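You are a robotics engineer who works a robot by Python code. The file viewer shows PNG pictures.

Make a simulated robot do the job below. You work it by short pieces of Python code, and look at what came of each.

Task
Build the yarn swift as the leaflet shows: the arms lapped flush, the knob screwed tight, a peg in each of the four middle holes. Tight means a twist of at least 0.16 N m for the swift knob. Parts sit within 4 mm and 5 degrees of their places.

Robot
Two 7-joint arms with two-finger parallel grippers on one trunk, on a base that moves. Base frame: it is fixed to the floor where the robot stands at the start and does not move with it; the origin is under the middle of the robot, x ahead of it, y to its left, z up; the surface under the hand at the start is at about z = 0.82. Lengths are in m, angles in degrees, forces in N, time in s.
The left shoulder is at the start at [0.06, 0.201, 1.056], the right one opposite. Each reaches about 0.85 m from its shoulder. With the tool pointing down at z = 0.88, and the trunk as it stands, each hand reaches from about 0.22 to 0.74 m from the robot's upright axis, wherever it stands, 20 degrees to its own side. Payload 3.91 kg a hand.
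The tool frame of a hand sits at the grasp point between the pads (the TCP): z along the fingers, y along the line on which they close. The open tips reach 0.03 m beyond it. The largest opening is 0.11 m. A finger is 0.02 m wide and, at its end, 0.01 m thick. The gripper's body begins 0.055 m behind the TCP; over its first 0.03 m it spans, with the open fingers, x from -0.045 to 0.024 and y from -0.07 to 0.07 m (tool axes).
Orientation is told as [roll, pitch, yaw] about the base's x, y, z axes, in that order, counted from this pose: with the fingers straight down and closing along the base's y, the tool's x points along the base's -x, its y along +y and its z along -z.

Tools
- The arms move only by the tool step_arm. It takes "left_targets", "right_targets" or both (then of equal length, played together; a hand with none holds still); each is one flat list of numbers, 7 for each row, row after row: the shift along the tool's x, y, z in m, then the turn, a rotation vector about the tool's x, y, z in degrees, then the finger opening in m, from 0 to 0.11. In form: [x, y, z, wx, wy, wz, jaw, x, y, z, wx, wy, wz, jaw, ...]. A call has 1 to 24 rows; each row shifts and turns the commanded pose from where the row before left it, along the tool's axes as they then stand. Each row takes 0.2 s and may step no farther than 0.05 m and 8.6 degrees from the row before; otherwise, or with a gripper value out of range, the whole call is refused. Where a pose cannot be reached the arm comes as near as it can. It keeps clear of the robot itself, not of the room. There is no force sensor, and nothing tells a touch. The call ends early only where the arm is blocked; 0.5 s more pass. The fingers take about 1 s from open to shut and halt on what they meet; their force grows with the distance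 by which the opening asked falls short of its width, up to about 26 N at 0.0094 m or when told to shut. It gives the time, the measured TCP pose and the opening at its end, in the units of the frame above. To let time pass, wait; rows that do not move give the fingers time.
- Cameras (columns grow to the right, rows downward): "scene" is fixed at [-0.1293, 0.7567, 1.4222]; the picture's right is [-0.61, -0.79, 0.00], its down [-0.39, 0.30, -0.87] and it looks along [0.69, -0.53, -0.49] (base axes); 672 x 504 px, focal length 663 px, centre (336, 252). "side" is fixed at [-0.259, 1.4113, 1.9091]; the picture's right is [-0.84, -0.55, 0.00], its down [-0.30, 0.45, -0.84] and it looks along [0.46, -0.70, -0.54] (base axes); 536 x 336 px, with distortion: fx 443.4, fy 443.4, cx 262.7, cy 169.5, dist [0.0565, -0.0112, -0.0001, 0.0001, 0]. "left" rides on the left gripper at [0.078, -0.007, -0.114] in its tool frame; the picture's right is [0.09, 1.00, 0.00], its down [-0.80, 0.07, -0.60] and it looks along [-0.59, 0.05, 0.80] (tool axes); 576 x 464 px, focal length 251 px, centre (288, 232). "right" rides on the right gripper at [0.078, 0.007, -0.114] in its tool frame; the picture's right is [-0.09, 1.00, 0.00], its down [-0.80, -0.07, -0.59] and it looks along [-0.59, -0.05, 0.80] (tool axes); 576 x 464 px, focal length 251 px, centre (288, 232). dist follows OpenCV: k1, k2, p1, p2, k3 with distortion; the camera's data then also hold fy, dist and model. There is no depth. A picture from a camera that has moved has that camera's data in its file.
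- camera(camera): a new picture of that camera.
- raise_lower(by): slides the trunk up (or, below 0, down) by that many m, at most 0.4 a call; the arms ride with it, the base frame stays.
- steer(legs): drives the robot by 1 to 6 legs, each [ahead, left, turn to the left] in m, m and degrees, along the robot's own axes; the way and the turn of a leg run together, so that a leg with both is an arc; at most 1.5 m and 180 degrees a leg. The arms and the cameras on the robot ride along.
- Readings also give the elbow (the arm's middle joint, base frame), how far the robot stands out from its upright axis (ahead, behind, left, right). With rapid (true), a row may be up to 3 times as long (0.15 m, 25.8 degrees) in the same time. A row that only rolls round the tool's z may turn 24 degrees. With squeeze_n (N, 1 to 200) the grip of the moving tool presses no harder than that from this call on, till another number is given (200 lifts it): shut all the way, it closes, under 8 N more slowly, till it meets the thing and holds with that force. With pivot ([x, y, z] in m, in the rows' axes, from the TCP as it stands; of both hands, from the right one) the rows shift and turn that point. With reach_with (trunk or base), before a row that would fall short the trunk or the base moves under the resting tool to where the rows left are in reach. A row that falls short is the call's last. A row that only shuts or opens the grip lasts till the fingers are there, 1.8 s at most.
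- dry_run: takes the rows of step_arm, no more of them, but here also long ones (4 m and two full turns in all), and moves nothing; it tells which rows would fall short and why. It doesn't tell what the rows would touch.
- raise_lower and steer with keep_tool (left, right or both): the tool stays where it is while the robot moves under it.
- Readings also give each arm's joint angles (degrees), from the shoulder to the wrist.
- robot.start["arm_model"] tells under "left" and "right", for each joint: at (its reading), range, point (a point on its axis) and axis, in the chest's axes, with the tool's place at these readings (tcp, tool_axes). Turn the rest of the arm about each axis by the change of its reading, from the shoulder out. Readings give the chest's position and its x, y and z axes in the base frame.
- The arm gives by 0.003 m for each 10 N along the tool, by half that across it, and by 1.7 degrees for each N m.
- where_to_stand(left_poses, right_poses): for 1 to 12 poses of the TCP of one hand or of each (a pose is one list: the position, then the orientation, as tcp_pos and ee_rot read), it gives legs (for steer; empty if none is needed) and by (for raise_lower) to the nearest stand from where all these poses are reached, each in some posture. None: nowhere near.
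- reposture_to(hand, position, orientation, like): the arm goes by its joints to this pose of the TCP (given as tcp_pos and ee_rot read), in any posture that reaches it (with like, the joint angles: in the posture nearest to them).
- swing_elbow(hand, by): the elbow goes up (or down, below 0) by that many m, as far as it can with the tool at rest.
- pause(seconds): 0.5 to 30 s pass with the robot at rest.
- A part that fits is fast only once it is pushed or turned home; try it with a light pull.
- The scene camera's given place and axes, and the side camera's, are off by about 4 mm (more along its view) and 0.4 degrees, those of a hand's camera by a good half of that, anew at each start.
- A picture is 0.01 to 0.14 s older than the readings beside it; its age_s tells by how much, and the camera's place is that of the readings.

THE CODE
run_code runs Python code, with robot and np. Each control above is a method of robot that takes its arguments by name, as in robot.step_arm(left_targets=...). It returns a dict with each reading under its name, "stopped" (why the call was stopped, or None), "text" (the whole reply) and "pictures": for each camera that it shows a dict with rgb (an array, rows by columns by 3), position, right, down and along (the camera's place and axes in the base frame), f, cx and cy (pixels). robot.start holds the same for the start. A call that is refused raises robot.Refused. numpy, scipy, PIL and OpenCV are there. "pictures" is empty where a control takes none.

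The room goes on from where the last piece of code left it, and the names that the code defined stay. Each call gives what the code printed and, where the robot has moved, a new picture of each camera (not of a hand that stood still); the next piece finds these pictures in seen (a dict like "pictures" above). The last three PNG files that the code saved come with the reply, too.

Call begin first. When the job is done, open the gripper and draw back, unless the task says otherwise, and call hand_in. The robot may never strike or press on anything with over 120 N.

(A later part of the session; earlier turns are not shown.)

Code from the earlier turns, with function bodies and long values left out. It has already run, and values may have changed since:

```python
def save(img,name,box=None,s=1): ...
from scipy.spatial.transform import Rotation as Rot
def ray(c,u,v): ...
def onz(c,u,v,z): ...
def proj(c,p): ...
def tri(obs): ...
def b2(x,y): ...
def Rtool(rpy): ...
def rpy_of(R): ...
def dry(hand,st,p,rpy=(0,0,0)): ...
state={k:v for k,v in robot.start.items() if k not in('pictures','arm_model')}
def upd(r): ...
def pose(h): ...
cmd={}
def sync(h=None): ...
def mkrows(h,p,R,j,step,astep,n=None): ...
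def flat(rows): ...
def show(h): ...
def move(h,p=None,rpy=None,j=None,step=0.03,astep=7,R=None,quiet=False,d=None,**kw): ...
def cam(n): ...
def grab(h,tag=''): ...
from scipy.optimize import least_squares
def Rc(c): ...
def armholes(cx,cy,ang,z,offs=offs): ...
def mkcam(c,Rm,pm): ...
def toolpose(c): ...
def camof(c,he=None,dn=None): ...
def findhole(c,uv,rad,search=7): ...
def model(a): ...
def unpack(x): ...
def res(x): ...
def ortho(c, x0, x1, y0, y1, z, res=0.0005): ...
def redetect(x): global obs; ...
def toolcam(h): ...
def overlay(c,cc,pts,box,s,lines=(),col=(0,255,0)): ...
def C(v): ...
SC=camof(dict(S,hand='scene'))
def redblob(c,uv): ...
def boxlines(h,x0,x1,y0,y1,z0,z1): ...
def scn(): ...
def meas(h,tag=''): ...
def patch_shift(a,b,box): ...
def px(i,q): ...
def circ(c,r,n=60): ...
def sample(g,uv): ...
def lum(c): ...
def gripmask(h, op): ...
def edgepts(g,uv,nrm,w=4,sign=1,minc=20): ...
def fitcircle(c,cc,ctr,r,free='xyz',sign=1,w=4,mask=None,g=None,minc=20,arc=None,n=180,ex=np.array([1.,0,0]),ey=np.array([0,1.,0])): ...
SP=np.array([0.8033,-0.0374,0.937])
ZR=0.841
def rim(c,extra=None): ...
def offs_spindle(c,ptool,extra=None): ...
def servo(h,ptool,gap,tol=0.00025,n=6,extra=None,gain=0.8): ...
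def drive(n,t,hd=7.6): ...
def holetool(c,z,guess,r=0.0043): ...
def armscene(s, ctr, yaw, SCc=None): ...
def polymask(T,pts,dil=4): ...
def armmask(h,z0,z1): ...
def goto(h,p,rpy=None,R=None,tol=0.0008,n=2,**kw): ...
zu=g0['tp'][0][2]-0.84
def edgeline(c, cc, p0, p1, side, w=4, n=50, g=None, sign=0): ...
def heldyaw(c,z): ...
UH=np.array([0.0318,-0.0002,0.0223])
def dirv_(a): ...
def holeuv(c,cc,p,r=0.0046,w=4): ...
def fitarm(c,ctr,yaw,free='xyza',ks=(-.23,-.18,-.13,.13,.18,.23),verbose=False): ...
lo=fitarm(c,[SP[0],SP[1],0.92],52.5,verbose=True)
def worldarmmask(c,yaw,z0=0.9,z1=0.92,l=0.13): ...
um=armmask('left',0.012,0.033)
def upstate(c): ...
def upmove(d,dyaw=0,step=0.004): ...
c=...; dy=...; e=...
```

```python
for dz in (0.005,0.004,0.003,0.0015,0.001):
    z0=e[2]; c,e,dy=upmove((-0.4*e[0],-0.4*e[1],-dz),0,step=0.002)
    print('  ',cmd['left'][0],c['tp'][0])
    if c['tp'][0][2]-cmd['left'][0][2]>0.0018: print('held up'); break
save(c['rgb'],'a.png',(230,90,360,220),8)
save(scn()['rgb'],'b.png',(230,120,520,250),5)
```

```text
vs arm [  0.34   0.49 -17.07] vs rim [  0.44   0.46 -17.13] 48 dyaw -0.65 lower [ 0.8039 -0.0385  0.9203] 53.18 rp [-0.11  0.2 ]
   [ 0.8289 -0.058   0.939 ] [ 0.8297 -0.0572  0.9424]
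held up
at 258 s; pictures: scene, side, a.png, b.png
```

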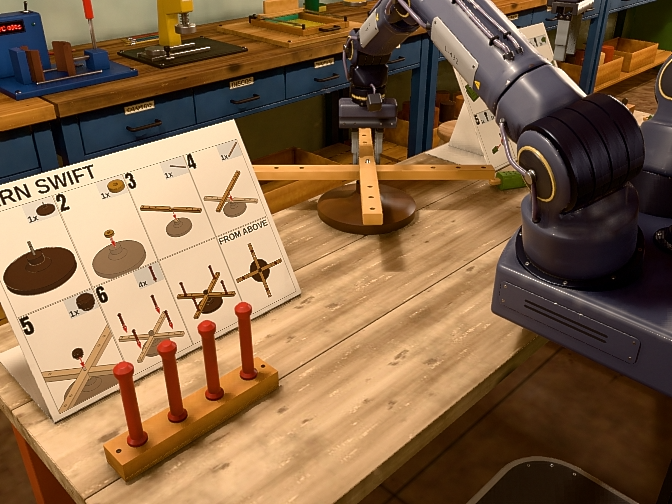

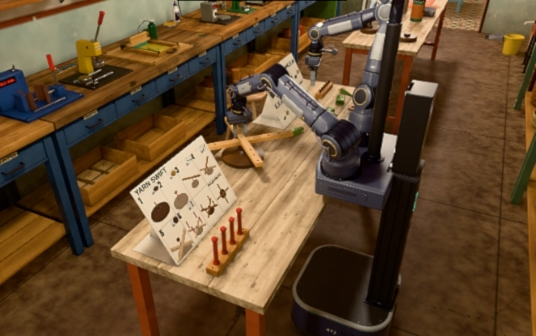

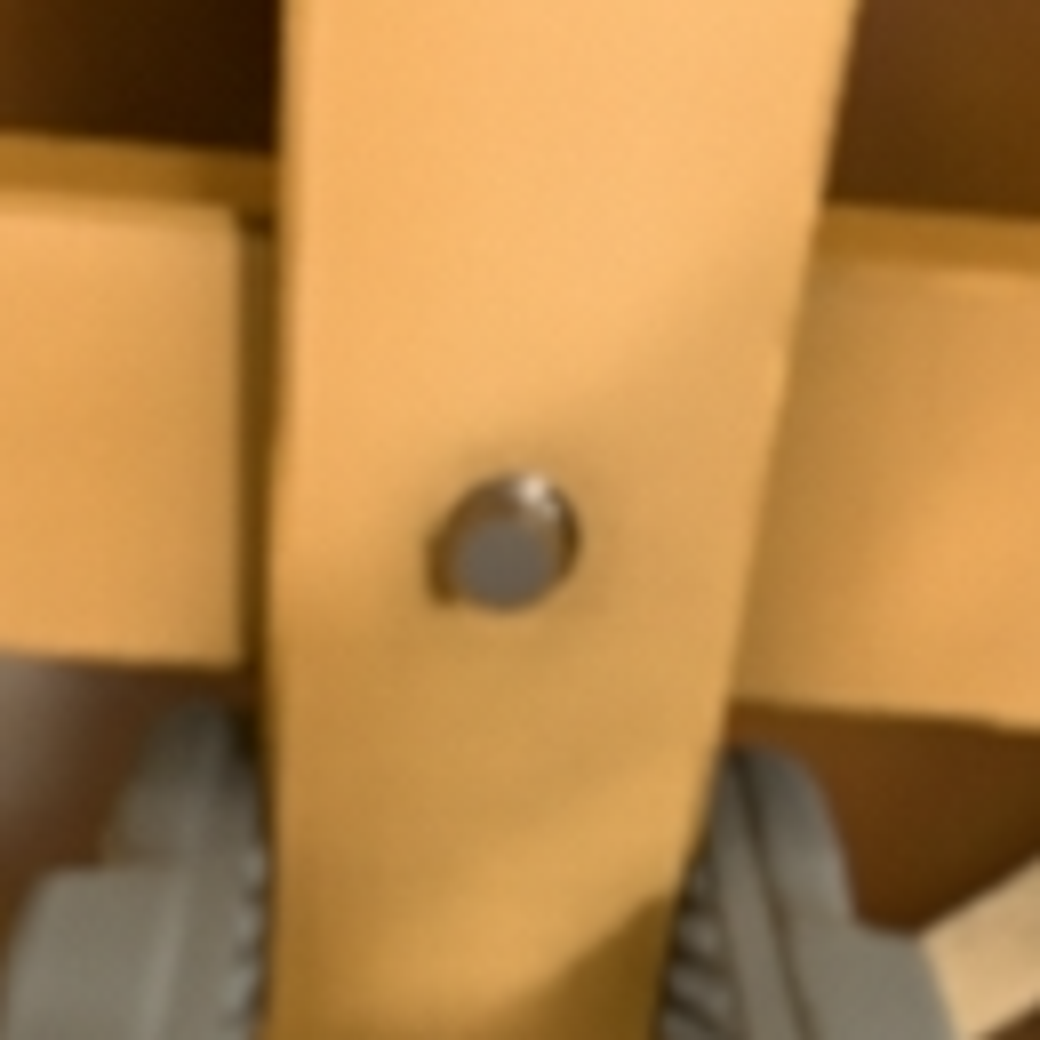

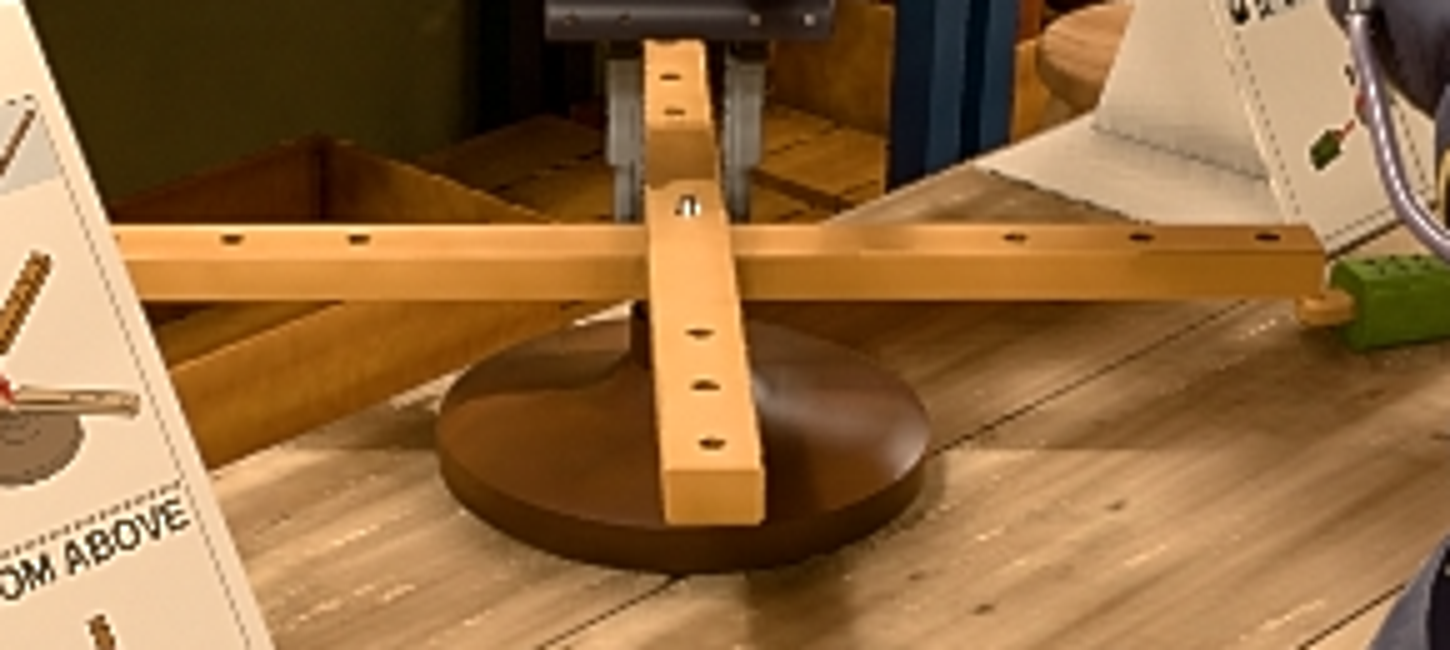

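```python
move('left',d=(0,0,0.002)); upd(robot.pause(seconds=0.5)); c=meas('left'); e,dy=upstate(c)
s=scn(); print(armscene(s,[SP[0],SP[1],0.92],52.8))
print(fitarm(s,[SP[0],SP[1],0.932],-37.3,free='zap',verbose=True))
move('right',(0.62,-0.20,1.08),(0,0,10),j=0.09)
tg=SP-dirv_(12)*0.085; tg[2]=0.945
move('right',(tg[0]-0.04,tg[1]-0.02,1.0),(0,-35,12))
print(dry('right',state,tg,(0,-35,12))['text'])
```

```text
left t=258.2 p=[ 0.8294 -0.057   0.943 ] rpy=[-0.1, 0.2, -37.6] open=0.0313 err_mm=[0.5 1.  2. ] rerr=[0.04 0.22 0.  ] q=[-22.8, 70.4, -3.0, 55.7, -17.9, 62.7, -14.1]
vs arm [  0.32   0.38 -17.08] vs rim [  0.47   0.3  -17.17] 47 dyaw -0.67 lower [ 0.8032 -0.0384  0.9203] 53.16 rp [0.01 0.11]
[[-0.23   -0.2291  0.9206]
 [ 0.13    0.1305  0.9194]
 [ 0.18    0.1808  0.9195]]
numpy/_core/fromnumeric.py:3860: RuntimeWarning: Mean of empty slice.
  return _methods._mean(a, axis=axis, dtype=dtype,
numpy/_core/_methods.py:144: RuntimeWarning: invalid value encountered in scalar divide
  ret = ret.dtype.type(ret / rcount)
[-0.23  0.13] [np.float64(8.8), np.float64(11.4)] [0.62 0.02 1.4  0.03] {'z': np.float64(0.008577655724656146), 'a': np.float64(-0.00019883762254583305), 'p': np.float64(0.0006920041645242799)}
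(array([ 0.8033, -0.0374,  0.9406]), np.float64(-37.49883762254583), array([-0.23,  0.13]))
right t=261.3 p=[ 0.6191 -0.1989  1.0784] rpy=[0.2, 0.0, 10.0] open=0.0895 err_mm=[-0.9  1.1 -1.6] rerr=[0.2  0.03 0.  ] q=[4.3, 18.8, 29.3, 116.7, -32.1, 59.8, 41.5]
right t=263.0 p=[ 0.6795 -0.0739  0.998 ] rpy=[-0.1, -35.1, 11.9] open=0.0895 err_mm=[-0.7  1.2 -2. ] rerr=[-0.06 -0.11 -0.16] q=[-23.5, 40.9, 12.0, 121.7, -100.9, 38.6, 114.8]
every row is in reach
at 263 s; pictures: scene, right, side
```

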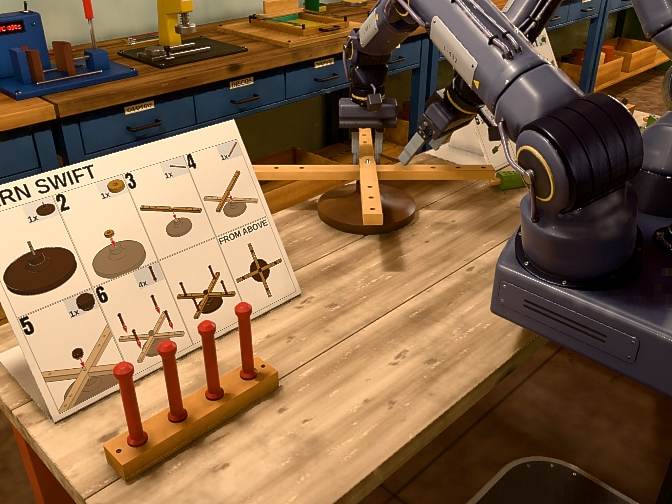

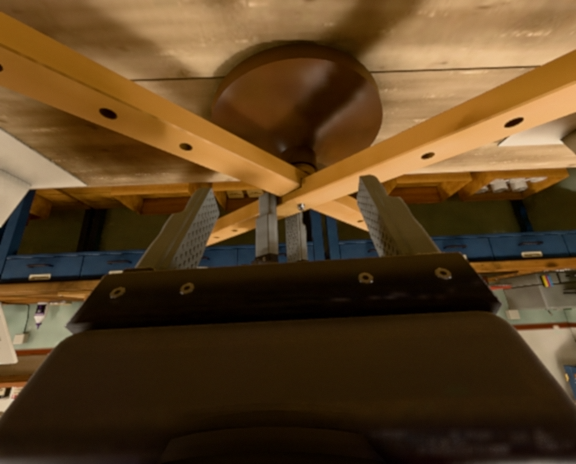

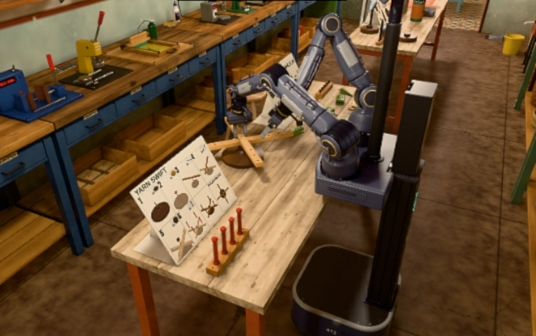

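```python
tg=SP-dirv_(8)*0.095; tg[2]=0.965
move('right',j=0.05); move('right',tg,(0,-35,8),step=0.012); upd(robot.pause(seconds=0.5)); c=meas('right','joint'); cc=C(c)
def armlines(ctr,yaw,z0,z1,l=0.06):
    d=dirv_(yaw); n_=dirv_(yaw+90)
    return [[np.array([ctr[0],ctr[1],z])+x*d+y*n_ for x in(-l,l)] for y in(-.016,.016) for z in(z0,z1)]
u,v=proj(cc,[SP[0],SP[1],0.92]).astype(int)
box=(u-55,v-40,u+55,v+40)
a=overlay(c,cc,[],box,12)[::-1,::-1]; save(a,'a.png')
save(overlay(c,cc,[],box,12,armlines(SP,-37.4,0.912,0.932)+armlines(SP,52.8,.9,.92))[::-1,::-1],'b.png')
```

```text
right t=263.7 p=[ 0.6811 -0.0728  0.9998] rpy=[0.0, -34.9, 12.0] open=0.0496 err_mm=[ 0.9  2.3 -0.2] rerr=[-0.02  0.1  -0.  ] q=[-23.3, 40.8, 12.0, 121.6, -100.6, 38.5, 114.5]
right t=265.2 p=[ 0.7104 -0.0491  0.9627] rpy=[-0.3, -35.1, 8.2] open=0.0496 err_mm=[ 1.2  1.5 -2.3] rerr=[-0.23 -0.13  0.03] q=[-24.0, 50.7, 10.5, 113.0, -102.5, 40.7, 118.3]
at 266 s; pictures: scene, right, side, a.png, b.png
```

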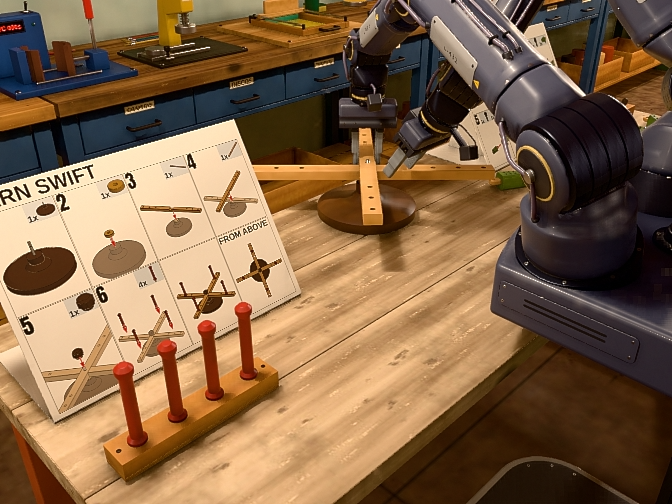

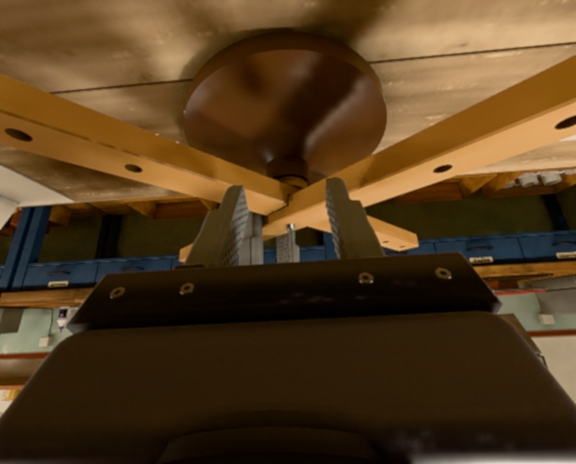

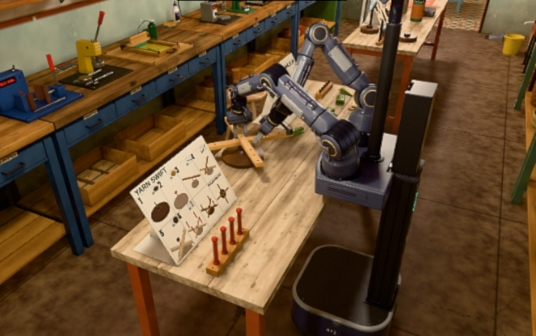

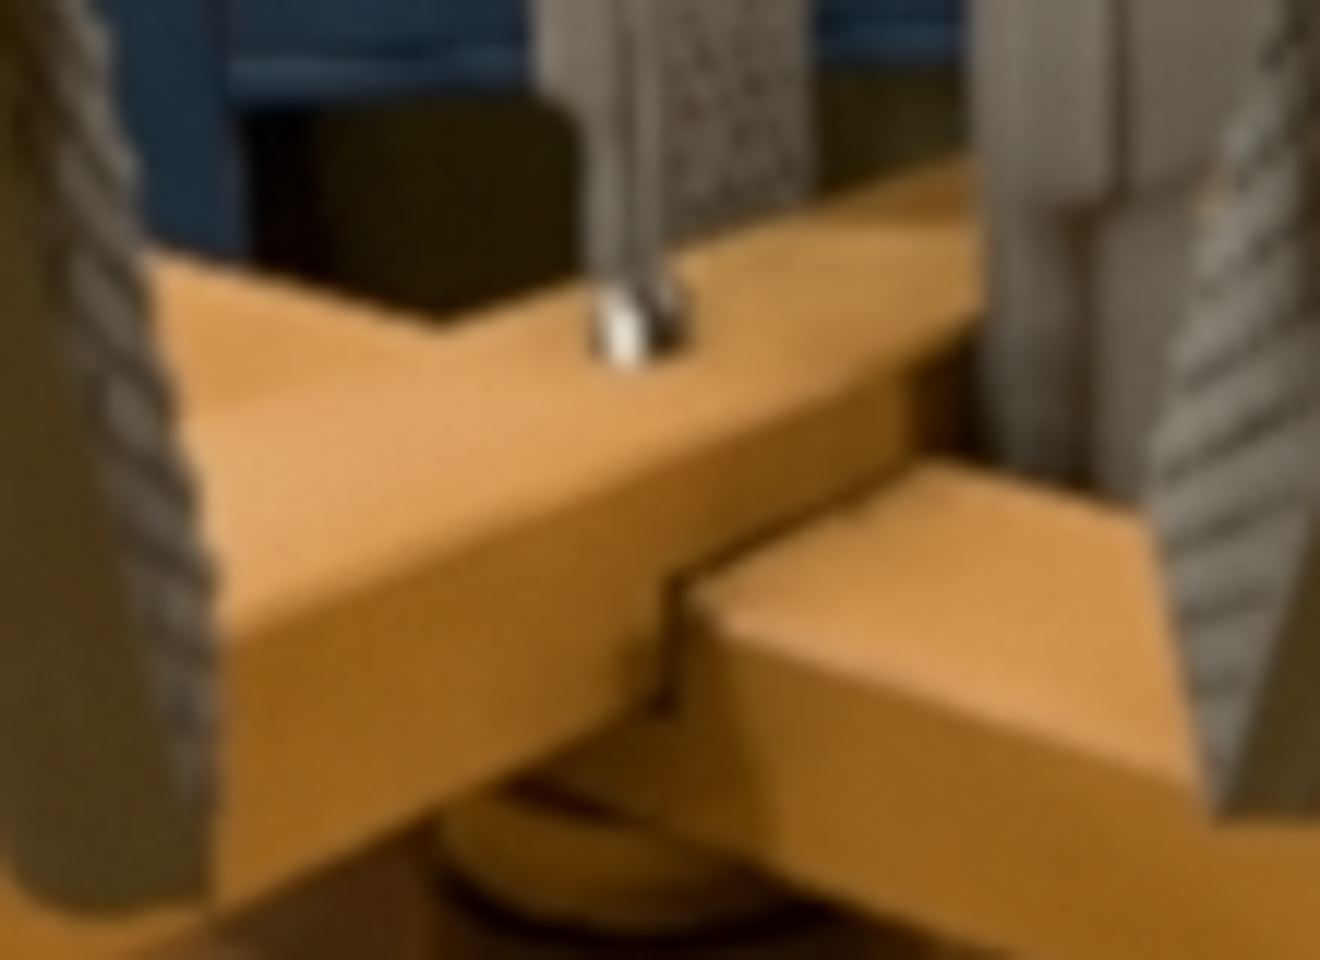

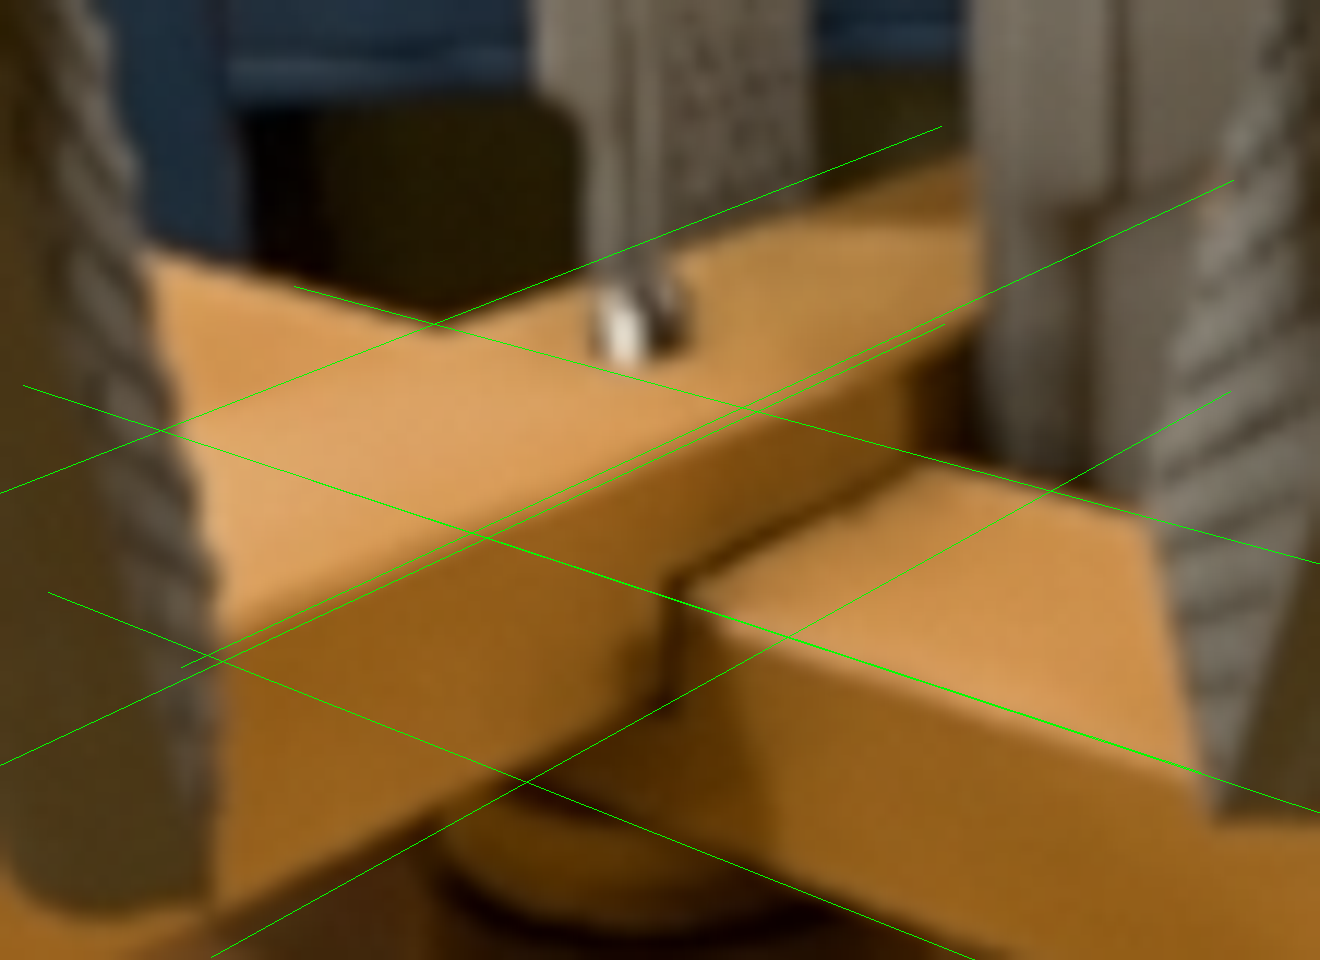

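```python
cr=c; cl=meas('left'); s=scn()
print('held edges',heldyaw(cl,zu-0.002))
save(overlay(s,SC,[np.array([SP[0],SP[1],0.932])+k*dirv_(-37.4) for k in(-.23,-.18,-.13,0,.13,.18,.23)],(330,115,410,230),10),'a.png')
pts=[np.array([SP[0],SP[1],0.932])+k*dirv_(-37.4) for k in(-.18,-.13)]+[np.array([SP[0],SP[1],0.92])+k*dirv_(52.8) for k in(-.18,-.13)]
save(overlay(cr,C(cr),pts,(0,90,576,260),3),'b.png')
for uv,k in (((444,168),-.13),((568,122),-.18)):
    f=findhole(cr,uv,5.5,search=4); print(f)
    if f is not None:
        o,d=ray(C(cr),*f[0]); 
        for z in (0.934,0.938,0.942,0.946): 
            q=onz(C(cr),*f[0],z)-SP; print(k,z,round(q@dirv_(-37.4),4),round(q@dirv_(52.6),4))
for uv,k in (((133,168),-.13),((18,134),-.18)):
    f=findhole(cr,uv,5.5,search=4)
    if f is not None: q=onz(C(cr),*f[0],0.92)-SP; print('lower',k,round(q@dirv_(52.6),4),round(q@dirv_(142.6),4))
```

```text
held edges [(np.float64(-0.71), np.float64(-16.13), 50), (np.float64(0.43), np.float64(15.55), 41)]
(array([442.6878, 168.8772]), np.float64(5.476116258574105))
-0.13 0.934 -0.1282 0.0047
-0.13 0.938 -0.1299 -0.0033
-0.13 0.942 -0.1317 -0.0113
-0.13 0.946 -0.1334 -0.0193
None
lower -0.13 -0.1293 -0.0013
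at 266 s; pictures: a.png, b.png
```

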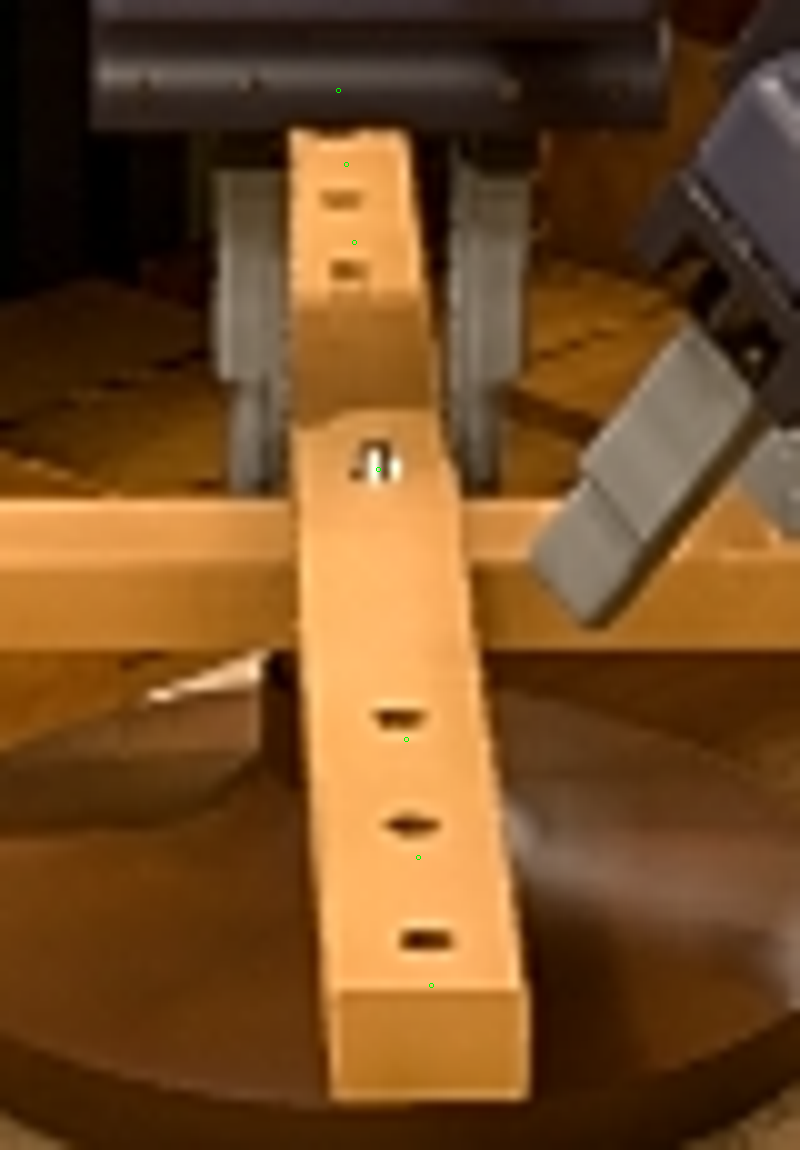

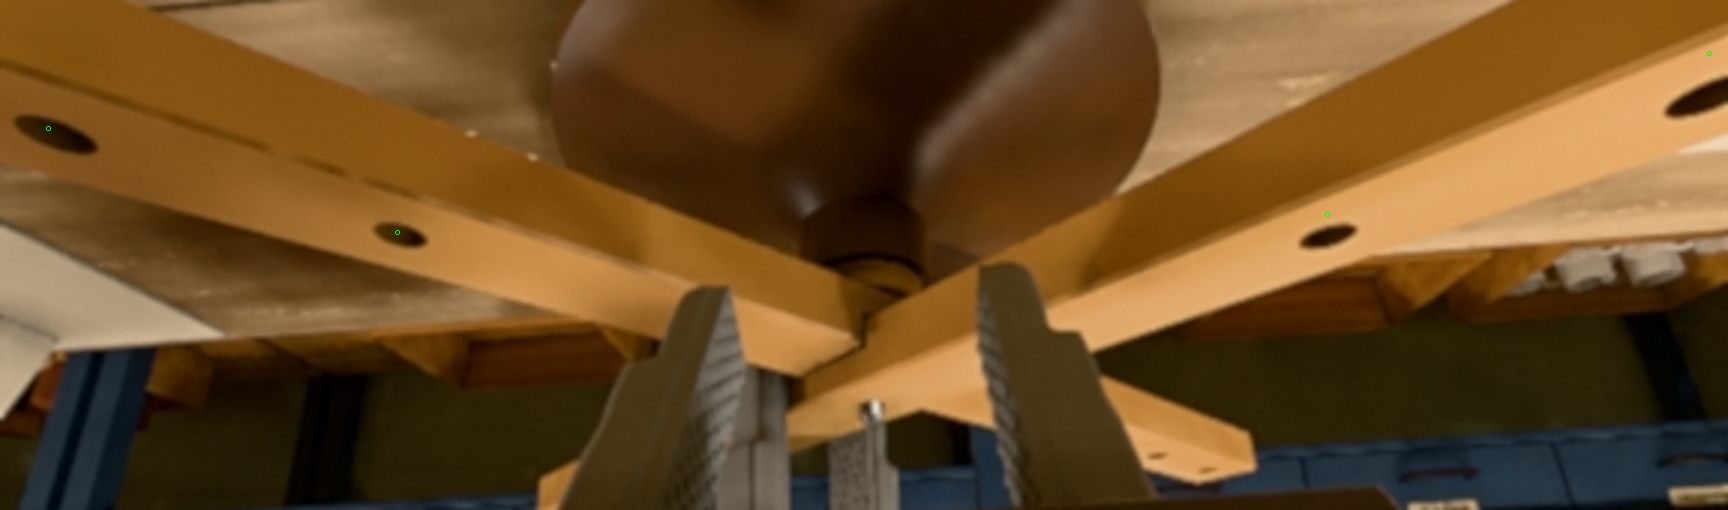

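```python
move('left',d=(-0.0003,-0.0004,0.002)); upd(robot.pause(seconds=0.5)); c=meas('left'); e,dy=upstate(c)
move('left',j=0.038); upd(robot.pause(seconds=1)); c=meas('left'); e,dy=upstate(c)
cr=meas('right'); u,v=proj(C(cr),[SP[0],SP[1],0.92]).astype(int); box=(u-55,v-40,u+55,v+40)
save(overlay(cr,C(cr),[],box,10)[::-1,::-1],'a.png')
s=scn(); save(overlay(s,SC,[np.array([SP[0],SP[1],0.930])+k*dirv_(-37.4) for k in(-.23,-.18,-.13,0,.13,.18,.23)],(330,115,410,230),8),'b.png')
save(c['rgb'],'c.png',(230,90,360,220),8)
```

```text
left t=266.5 p=[ 0.8278 -0.0562  0.9432] rpy=[-0.1, -0.2, -37.6] open=0.0313 err_mm=[-0.8  2.2  0.2] rerr=[-0.2 -0.1  0. ] q=[-22.9, 69.9, -3.0, 56.8, -17.9, 61.8, -13.8]
vs arm [ -0.5    0.07 -16.87] vs rim [ -0.31  -0.05 -16.94] 46 dyaw -0.61 lower [ 0.8032 -0.0382  0.9206] 53.13 rp [-0.09 -0.18]
left t=267.8 p=[ 0.8269 -0.0578  0.9434] rpy=[-0.1, -0.3, -37.2] open=0.0373 err_mm=[-1.7  0.6  0.4] rerr=[-0.26 -0.18  0.4 ] q=[-22.9, 69.9, -3.0, 56.8, -17.8, 61.9, -13.3]
vs arm [ -0.91  -0.32 -16.7 ] vs rim [ -0.85  -0.45 -16.82] 44 dyaw -0.03 lower [ 0.8033 -0.0379  0.9197] 52.98 rp [-0.11 -0.13]
at 269 s; pictures: scene, left, side, a.png, b.png, c.png
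```

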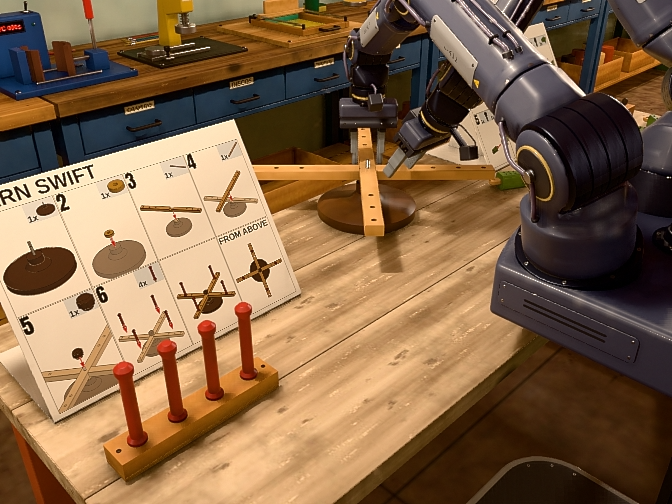

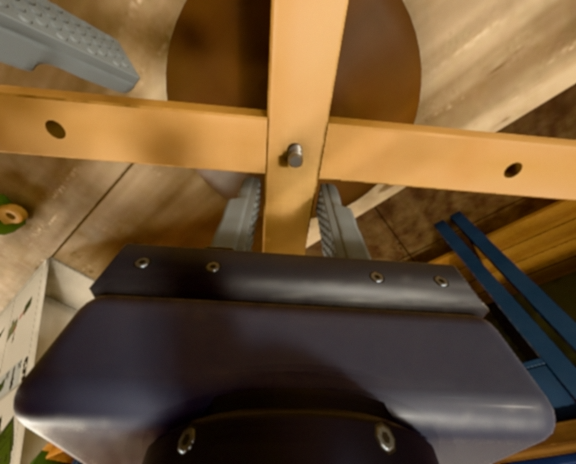

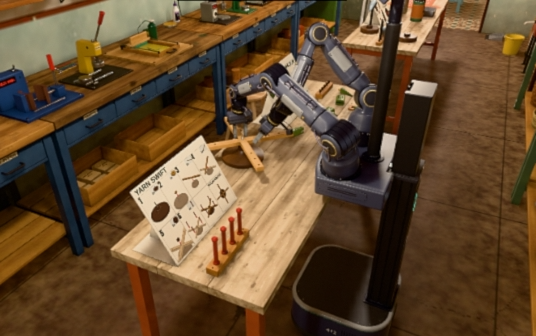

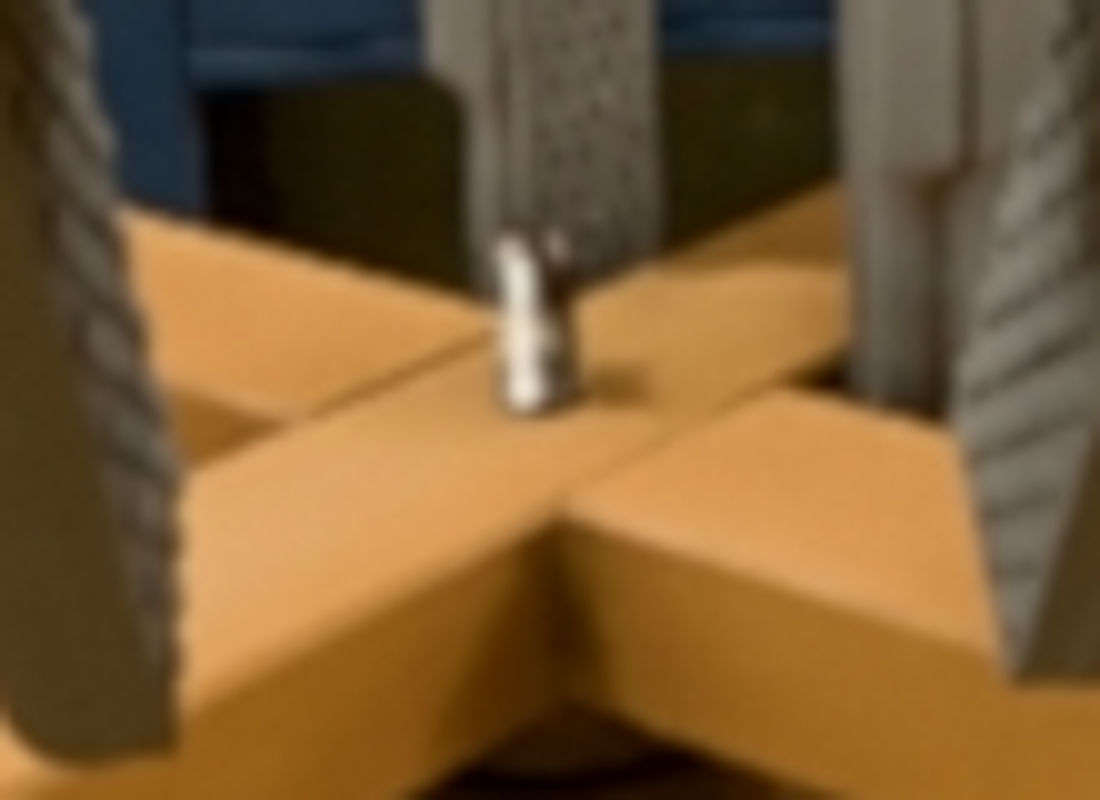

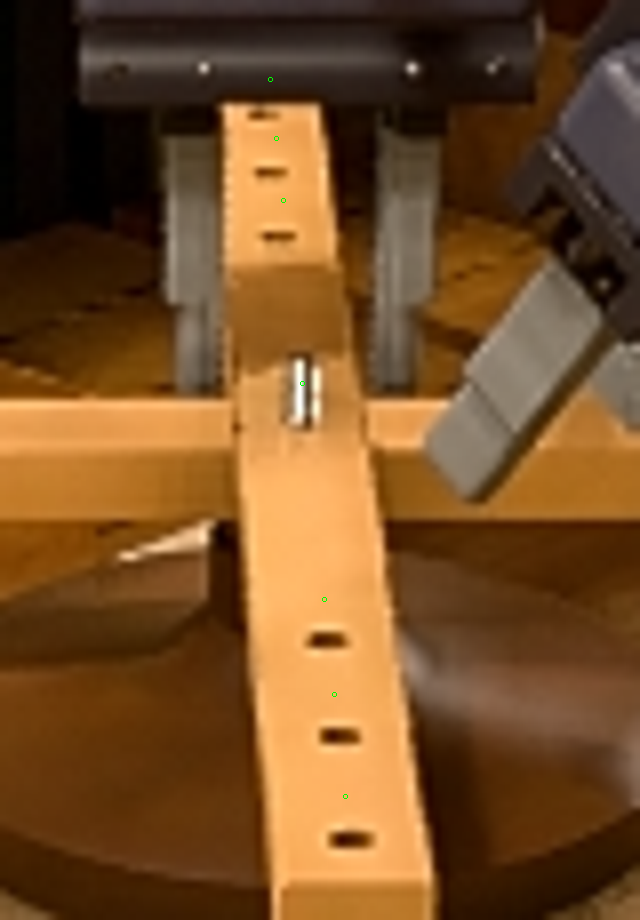

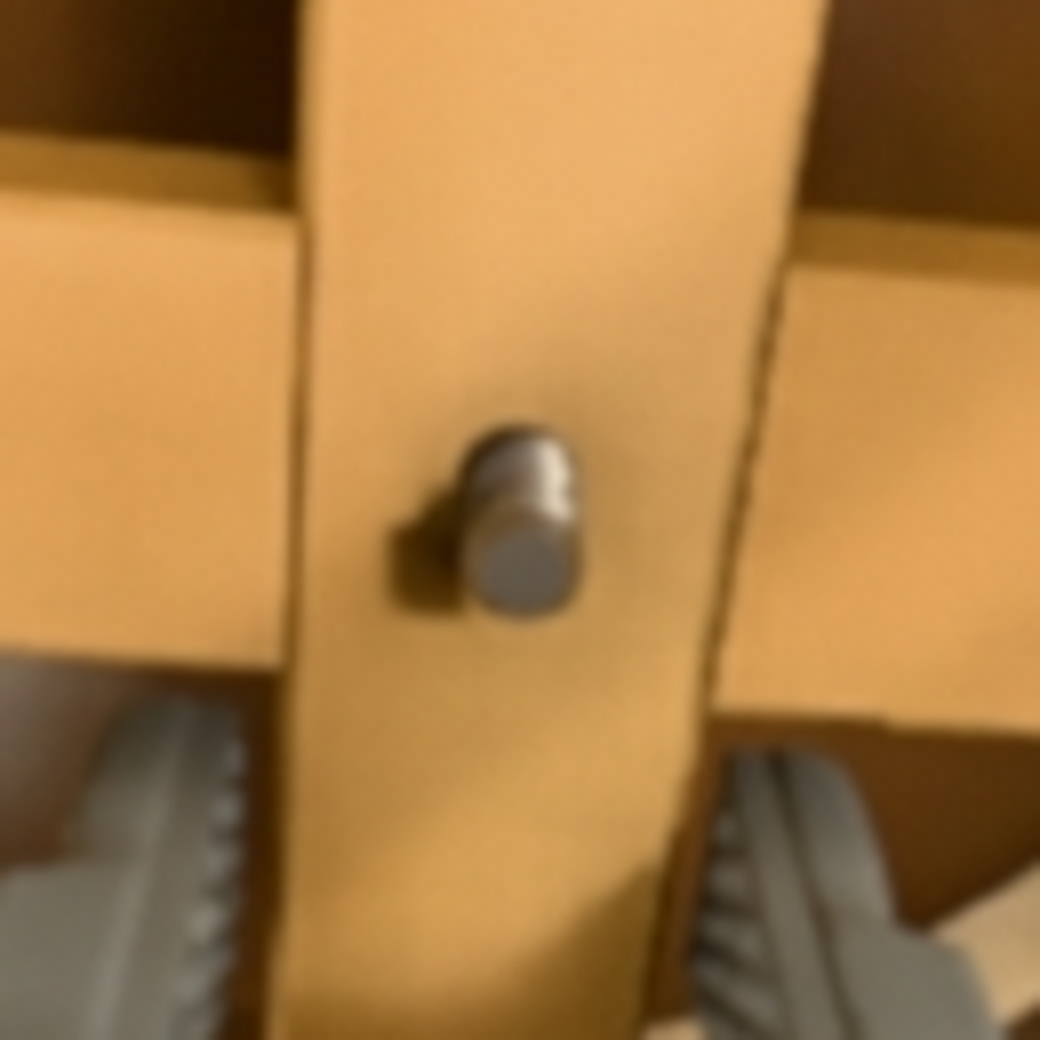

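```python
move('right',(0.67,-0.08,1.02),(0,-30,10),step=0.015); move('right',(0.62,-0.24,1.05),(0,0,8),j=0.07)
move('left',j=0.06); move('left',d=(0,0,0.07),step=0.015)
c=goto('left',(SP[0],SP[1],1.07),(0,0,5),n=0)
print(fitarm(c,[SP[0],SP[1],0.92],53,free='xyzap',verbose=True)); print(fitarm(c,[SP[0],SP[1],0.92],-37,free='xyzap',verbose=True)); cx_=c
save(c['rgb'],'a.png',(0,0,576,270),3)
move('left',(0.62,0.12,1.10),(0,0,8))
drive(0.04,-0.15)
K0=np.array([0.4305,-0.2539,0.85]); kv=[]
for p,rpy in [((K0[0],K0[1],0.93),(0,0,8)),((K0[0],K0[1],0.90),(0,0,90)),((K0[0],K0[1],0.90),(0,0,170))]:
    move('right',p,rpy); upd(robot.pause(seconds=0.5)); kv.append(meas('right','knob'))
save(np.hstack([v['rgb'][120:230,235:345] for v in kv]),'b.png',s=5)
```

```text
right t=270.4 p=[ 0.6695 -0.079   1.0181] rpy=[-0.3, -30.4, 9.9] open=0.0496 err_mm=[-0.5  1.  -1.9] rerr=[-0.19 -0.44 -0.25] q=[-22.8, 36.8, 14.9, 120.4, -85.0, 40.0, 102.1]
right t=272.1 p=[ 0.6202 -0.2388  1.0499] rpy=[0.0, -0.2, 7.9] open=0.0694 err_mm=[ 0.2  1.2 -0.1] rerr=[ 0.03 -0.2  -0.1 ] q=[8.8, 17.5, 24.6, 121.4, -34.1, 53.2, 38.0]
left t=272.8 p=[ 0.8274 -0.0581  0.943 ] rpy=[-0.1, 0.0, -37.1] open=0.0598 err_mm=[-1.2  0.3 -0. ] rerr=[-0.08  0.06  0.5 ] q=[-22.9, 70.1, -3.0, 56.4, -17.7, 62.2, -13.5]
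left t=274.4 p=[ 0.8274 -0.0587  1.0121] rpy=[-0.1, -0.1, -37.1] open=0.0598 err_mm=[-1.2 -0.3 -0.9] rerr=[-0.14 -0.02  0.5 ] q=[-24.9, 64.4, -2.4, 54.6, -17.0, 69.9, -13.8]
left at [ 0.803  -0.0361  1.0675] err mm [-0.3  1.3 -2.5] rot [-0.05  0.09  0.19] tries 0 open 0.0598 q [-29.8, 55.3, -11.1, 61.5, -9.8, 71.8, 24.1]
None
None
left t=279.7 p=[0.6187 0.1206 1.0981] rpy=[-0.3, 0.0, 8.3] open=0.0598 err_mm=[-1.3  0.6 -1.9] rerr=[-0.3  -0.04  0.3 ] q=[-26.0, 17.2, -17.5, 108.4, -16.8, 59.4, 19.0]
drive None n,t 0.035 -0.151 [0.0552, -0.1453, 7.6] [-0.588, 0.002] 0.0598 0.0694
right t=282.8 p=[ 0.4274 -0.2535  0.9298] rpy=[-0.2, -0.1, 8.0] open=0.0694 err_mm=[-3.1  0.4 -0.2] rerr=[-0.18 -0.13 -0.  ] q=[2.1, 36.3, 11.1, 126.6, -55.8, 32.9, 58.2]
right t=286.0 p=[ 0.4272 -0.2554  0.8996] rpy=[-0.2, -0.1, 90.2] open=0.0694 err_mm=[-3.3 -1.5 -0.4] rerr=[ 0.1 -0.2  0.2] q=[14.1, 43.6, 22.2, 126.1, -72.1, 37.0, -12.0]
right t=289.4 p=[ 0.4266 -0.2551  0.8987] rpy=[0.0, 0.0, 169.8] open=0.0694 err_mm=[-3.9 -1.2 -1.3] rerr=[ 0.   0.  -0.2] q=[21.1, 46.4, 30.9, 125.9, -76.5, 43.5, -89.1]
at 290 s; pictures: scene, right, left, side, a.png, b.png
```

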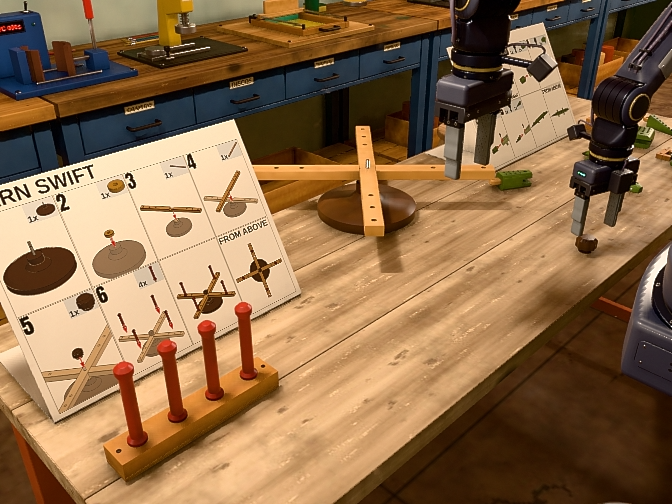

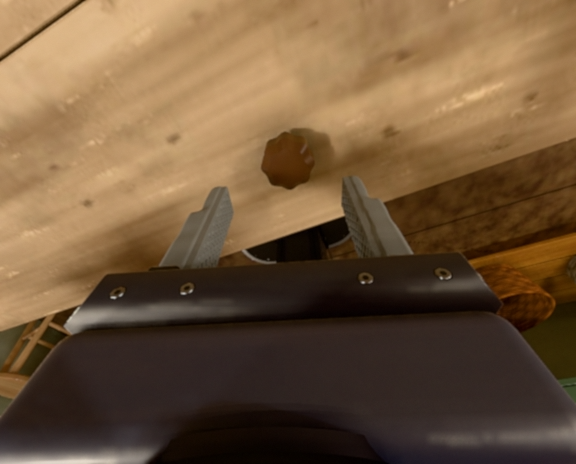

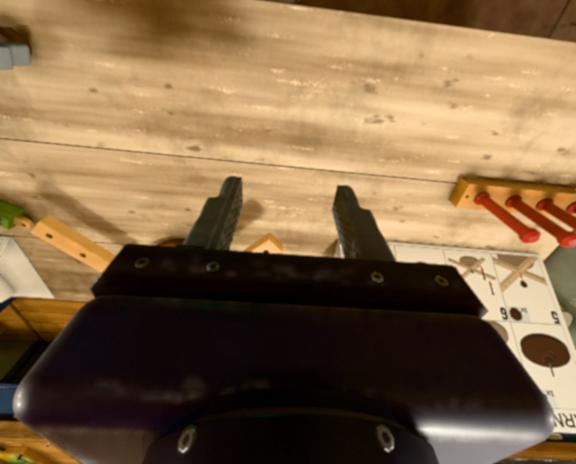

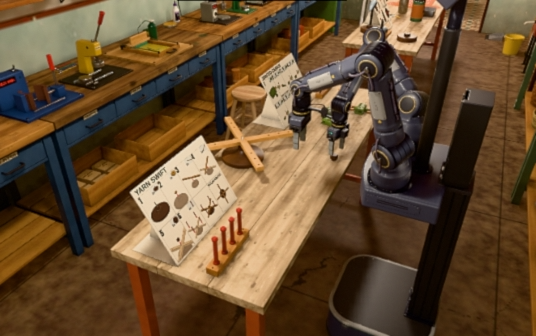

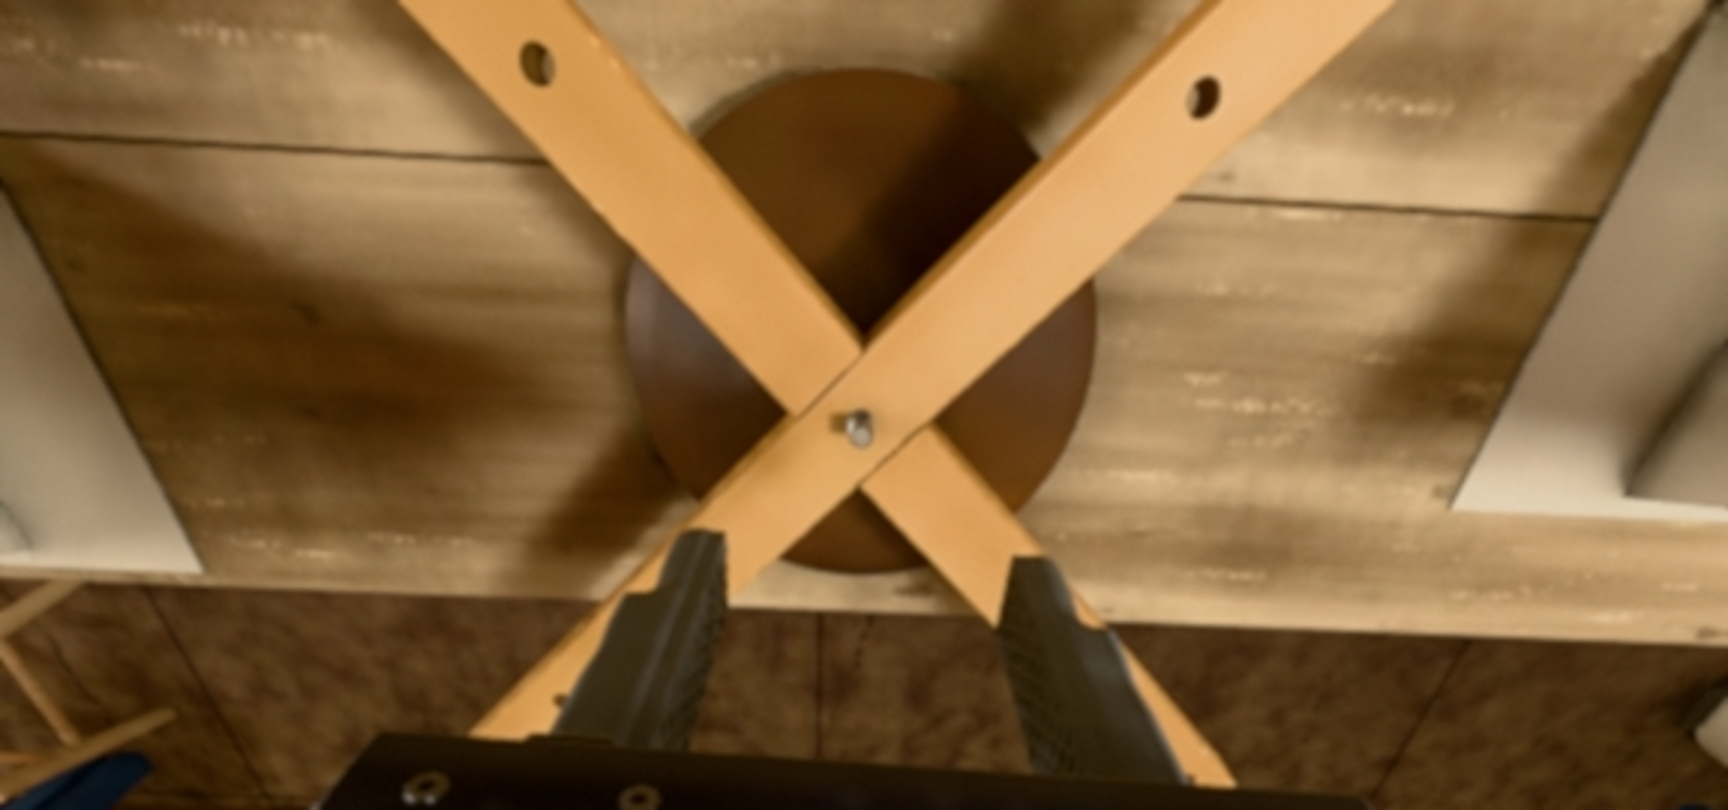

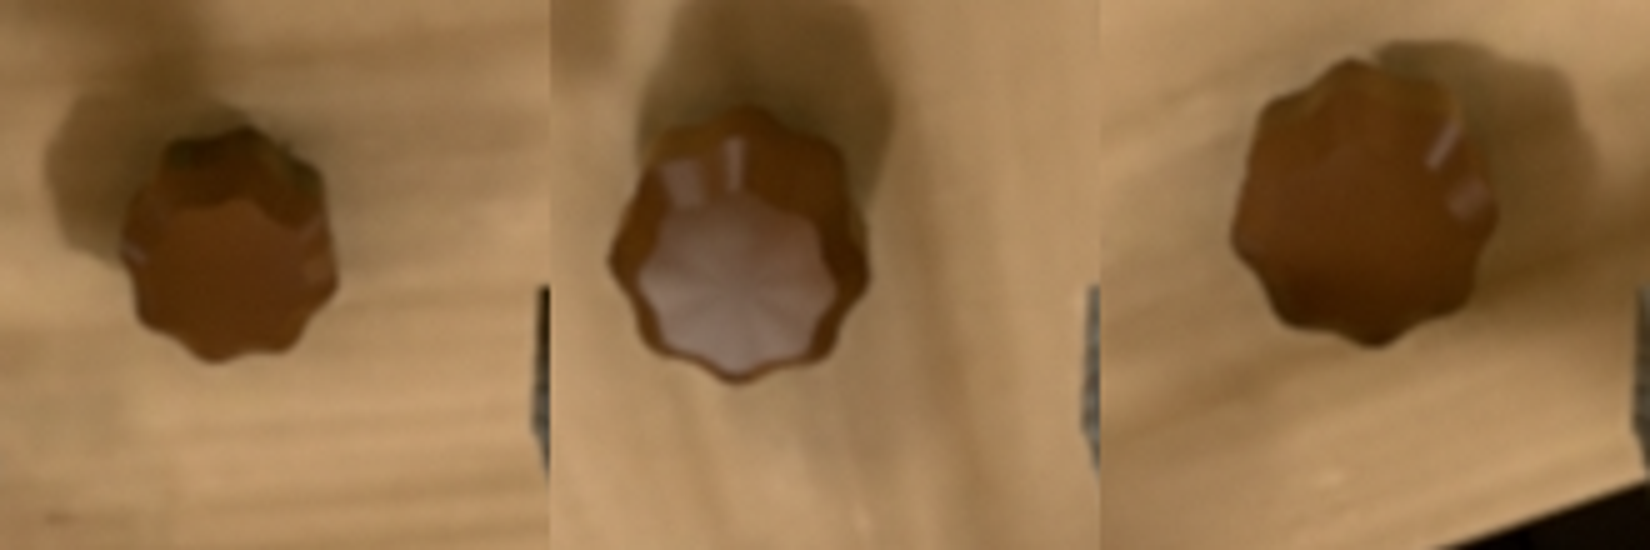

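```python
move('right',(K0[0],K0[1],0.93),(0,0,120))
tg=K0-dirv_(100)*0.05; tg[2]=0.93
print(dry('right',state,tg*[1,1,0]+[0,0,0.868],(0,-42,100))['text'])
move('right',tg,(0,-42,100),j=0.09); tg[2]=0.868; move('right',tg,step=0.015); upd(robot.pause(seconds=0.5)); ks=meas('right','knobside'); print(C(ks)['position'])
def star(c,z,r,a0=0,amp=0.06,n=97):
    a=np.linspace(0,2*np.pi,n); rr=r*(1-amp+amp*np.cos(8*(a-np.radians(a0))))
    return np.stack([c[0]+rr*np.cos(a),c[1]+rr*np.sin(a),z+0*a],1)
ctr,e=tri([(C(kv[0]),235+230/5,120+277/5),(C(kv[1]),235+(737-550)/5,120+283/5),(C(ks),*proj(C(ks),K0+[0,0,0.002]))][:2]); print(ctr,e)
u,v=proj(C(ks),K0-[0,0,0.012]).astype(int); box=(u-45,v-40,u+45,v+40)
save(overlay(ks,C(ks),[[ctr[0],ctr[1],z]+s*0.019*dirv_(10) for z in(0.82,.83,.84,.85) for s in(-1,1)],box,12)[::-1,::-1],'a.png')
```

```text
right t=291.9 p=[ 0.4285 -0.2547  0.9293] rpy=[0.0, 0.3, 120.0] open=0.0694 err_mm=[-2.  -0.8 -0.7] rerr=[-0.26 -0.15  0.  ] q=[16.7, 39.6, 28.5, 126.4, -66.5, 42.1, -45.7]
every row is in reach
right t=294.6 p=[ 0.4358 -0.3043  0.9289] rpy=[-0.2, -42.2, 100.0] open=0.0897 err_mm=[-3.4 -1.2 -1.1] rerr=[ 0.22 -0.11 -0.13] q=[68.3, 51.0, 52.4, 117.6, -28.8, 41.6, -92.8]
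right t=296.6 p=[ 0.4364 -0.3033  0.8674] rpy=[-0.2, -42.2, 100.0] open=0.0897 err_mm=[-2.8 -0.2 -0.6] rerr=[ 0.22 -0.11 -0.13] q=[66.5, 59.5, 45.4, 114.1, -35.4, 37.2, -93.9]
[ 0.451  -0.4343  0.8997]
[ 0.4379 -0.2577  0.8457] [0.0006 0.0006]
at 297 s; pictures: scene, right, side, a.png
```

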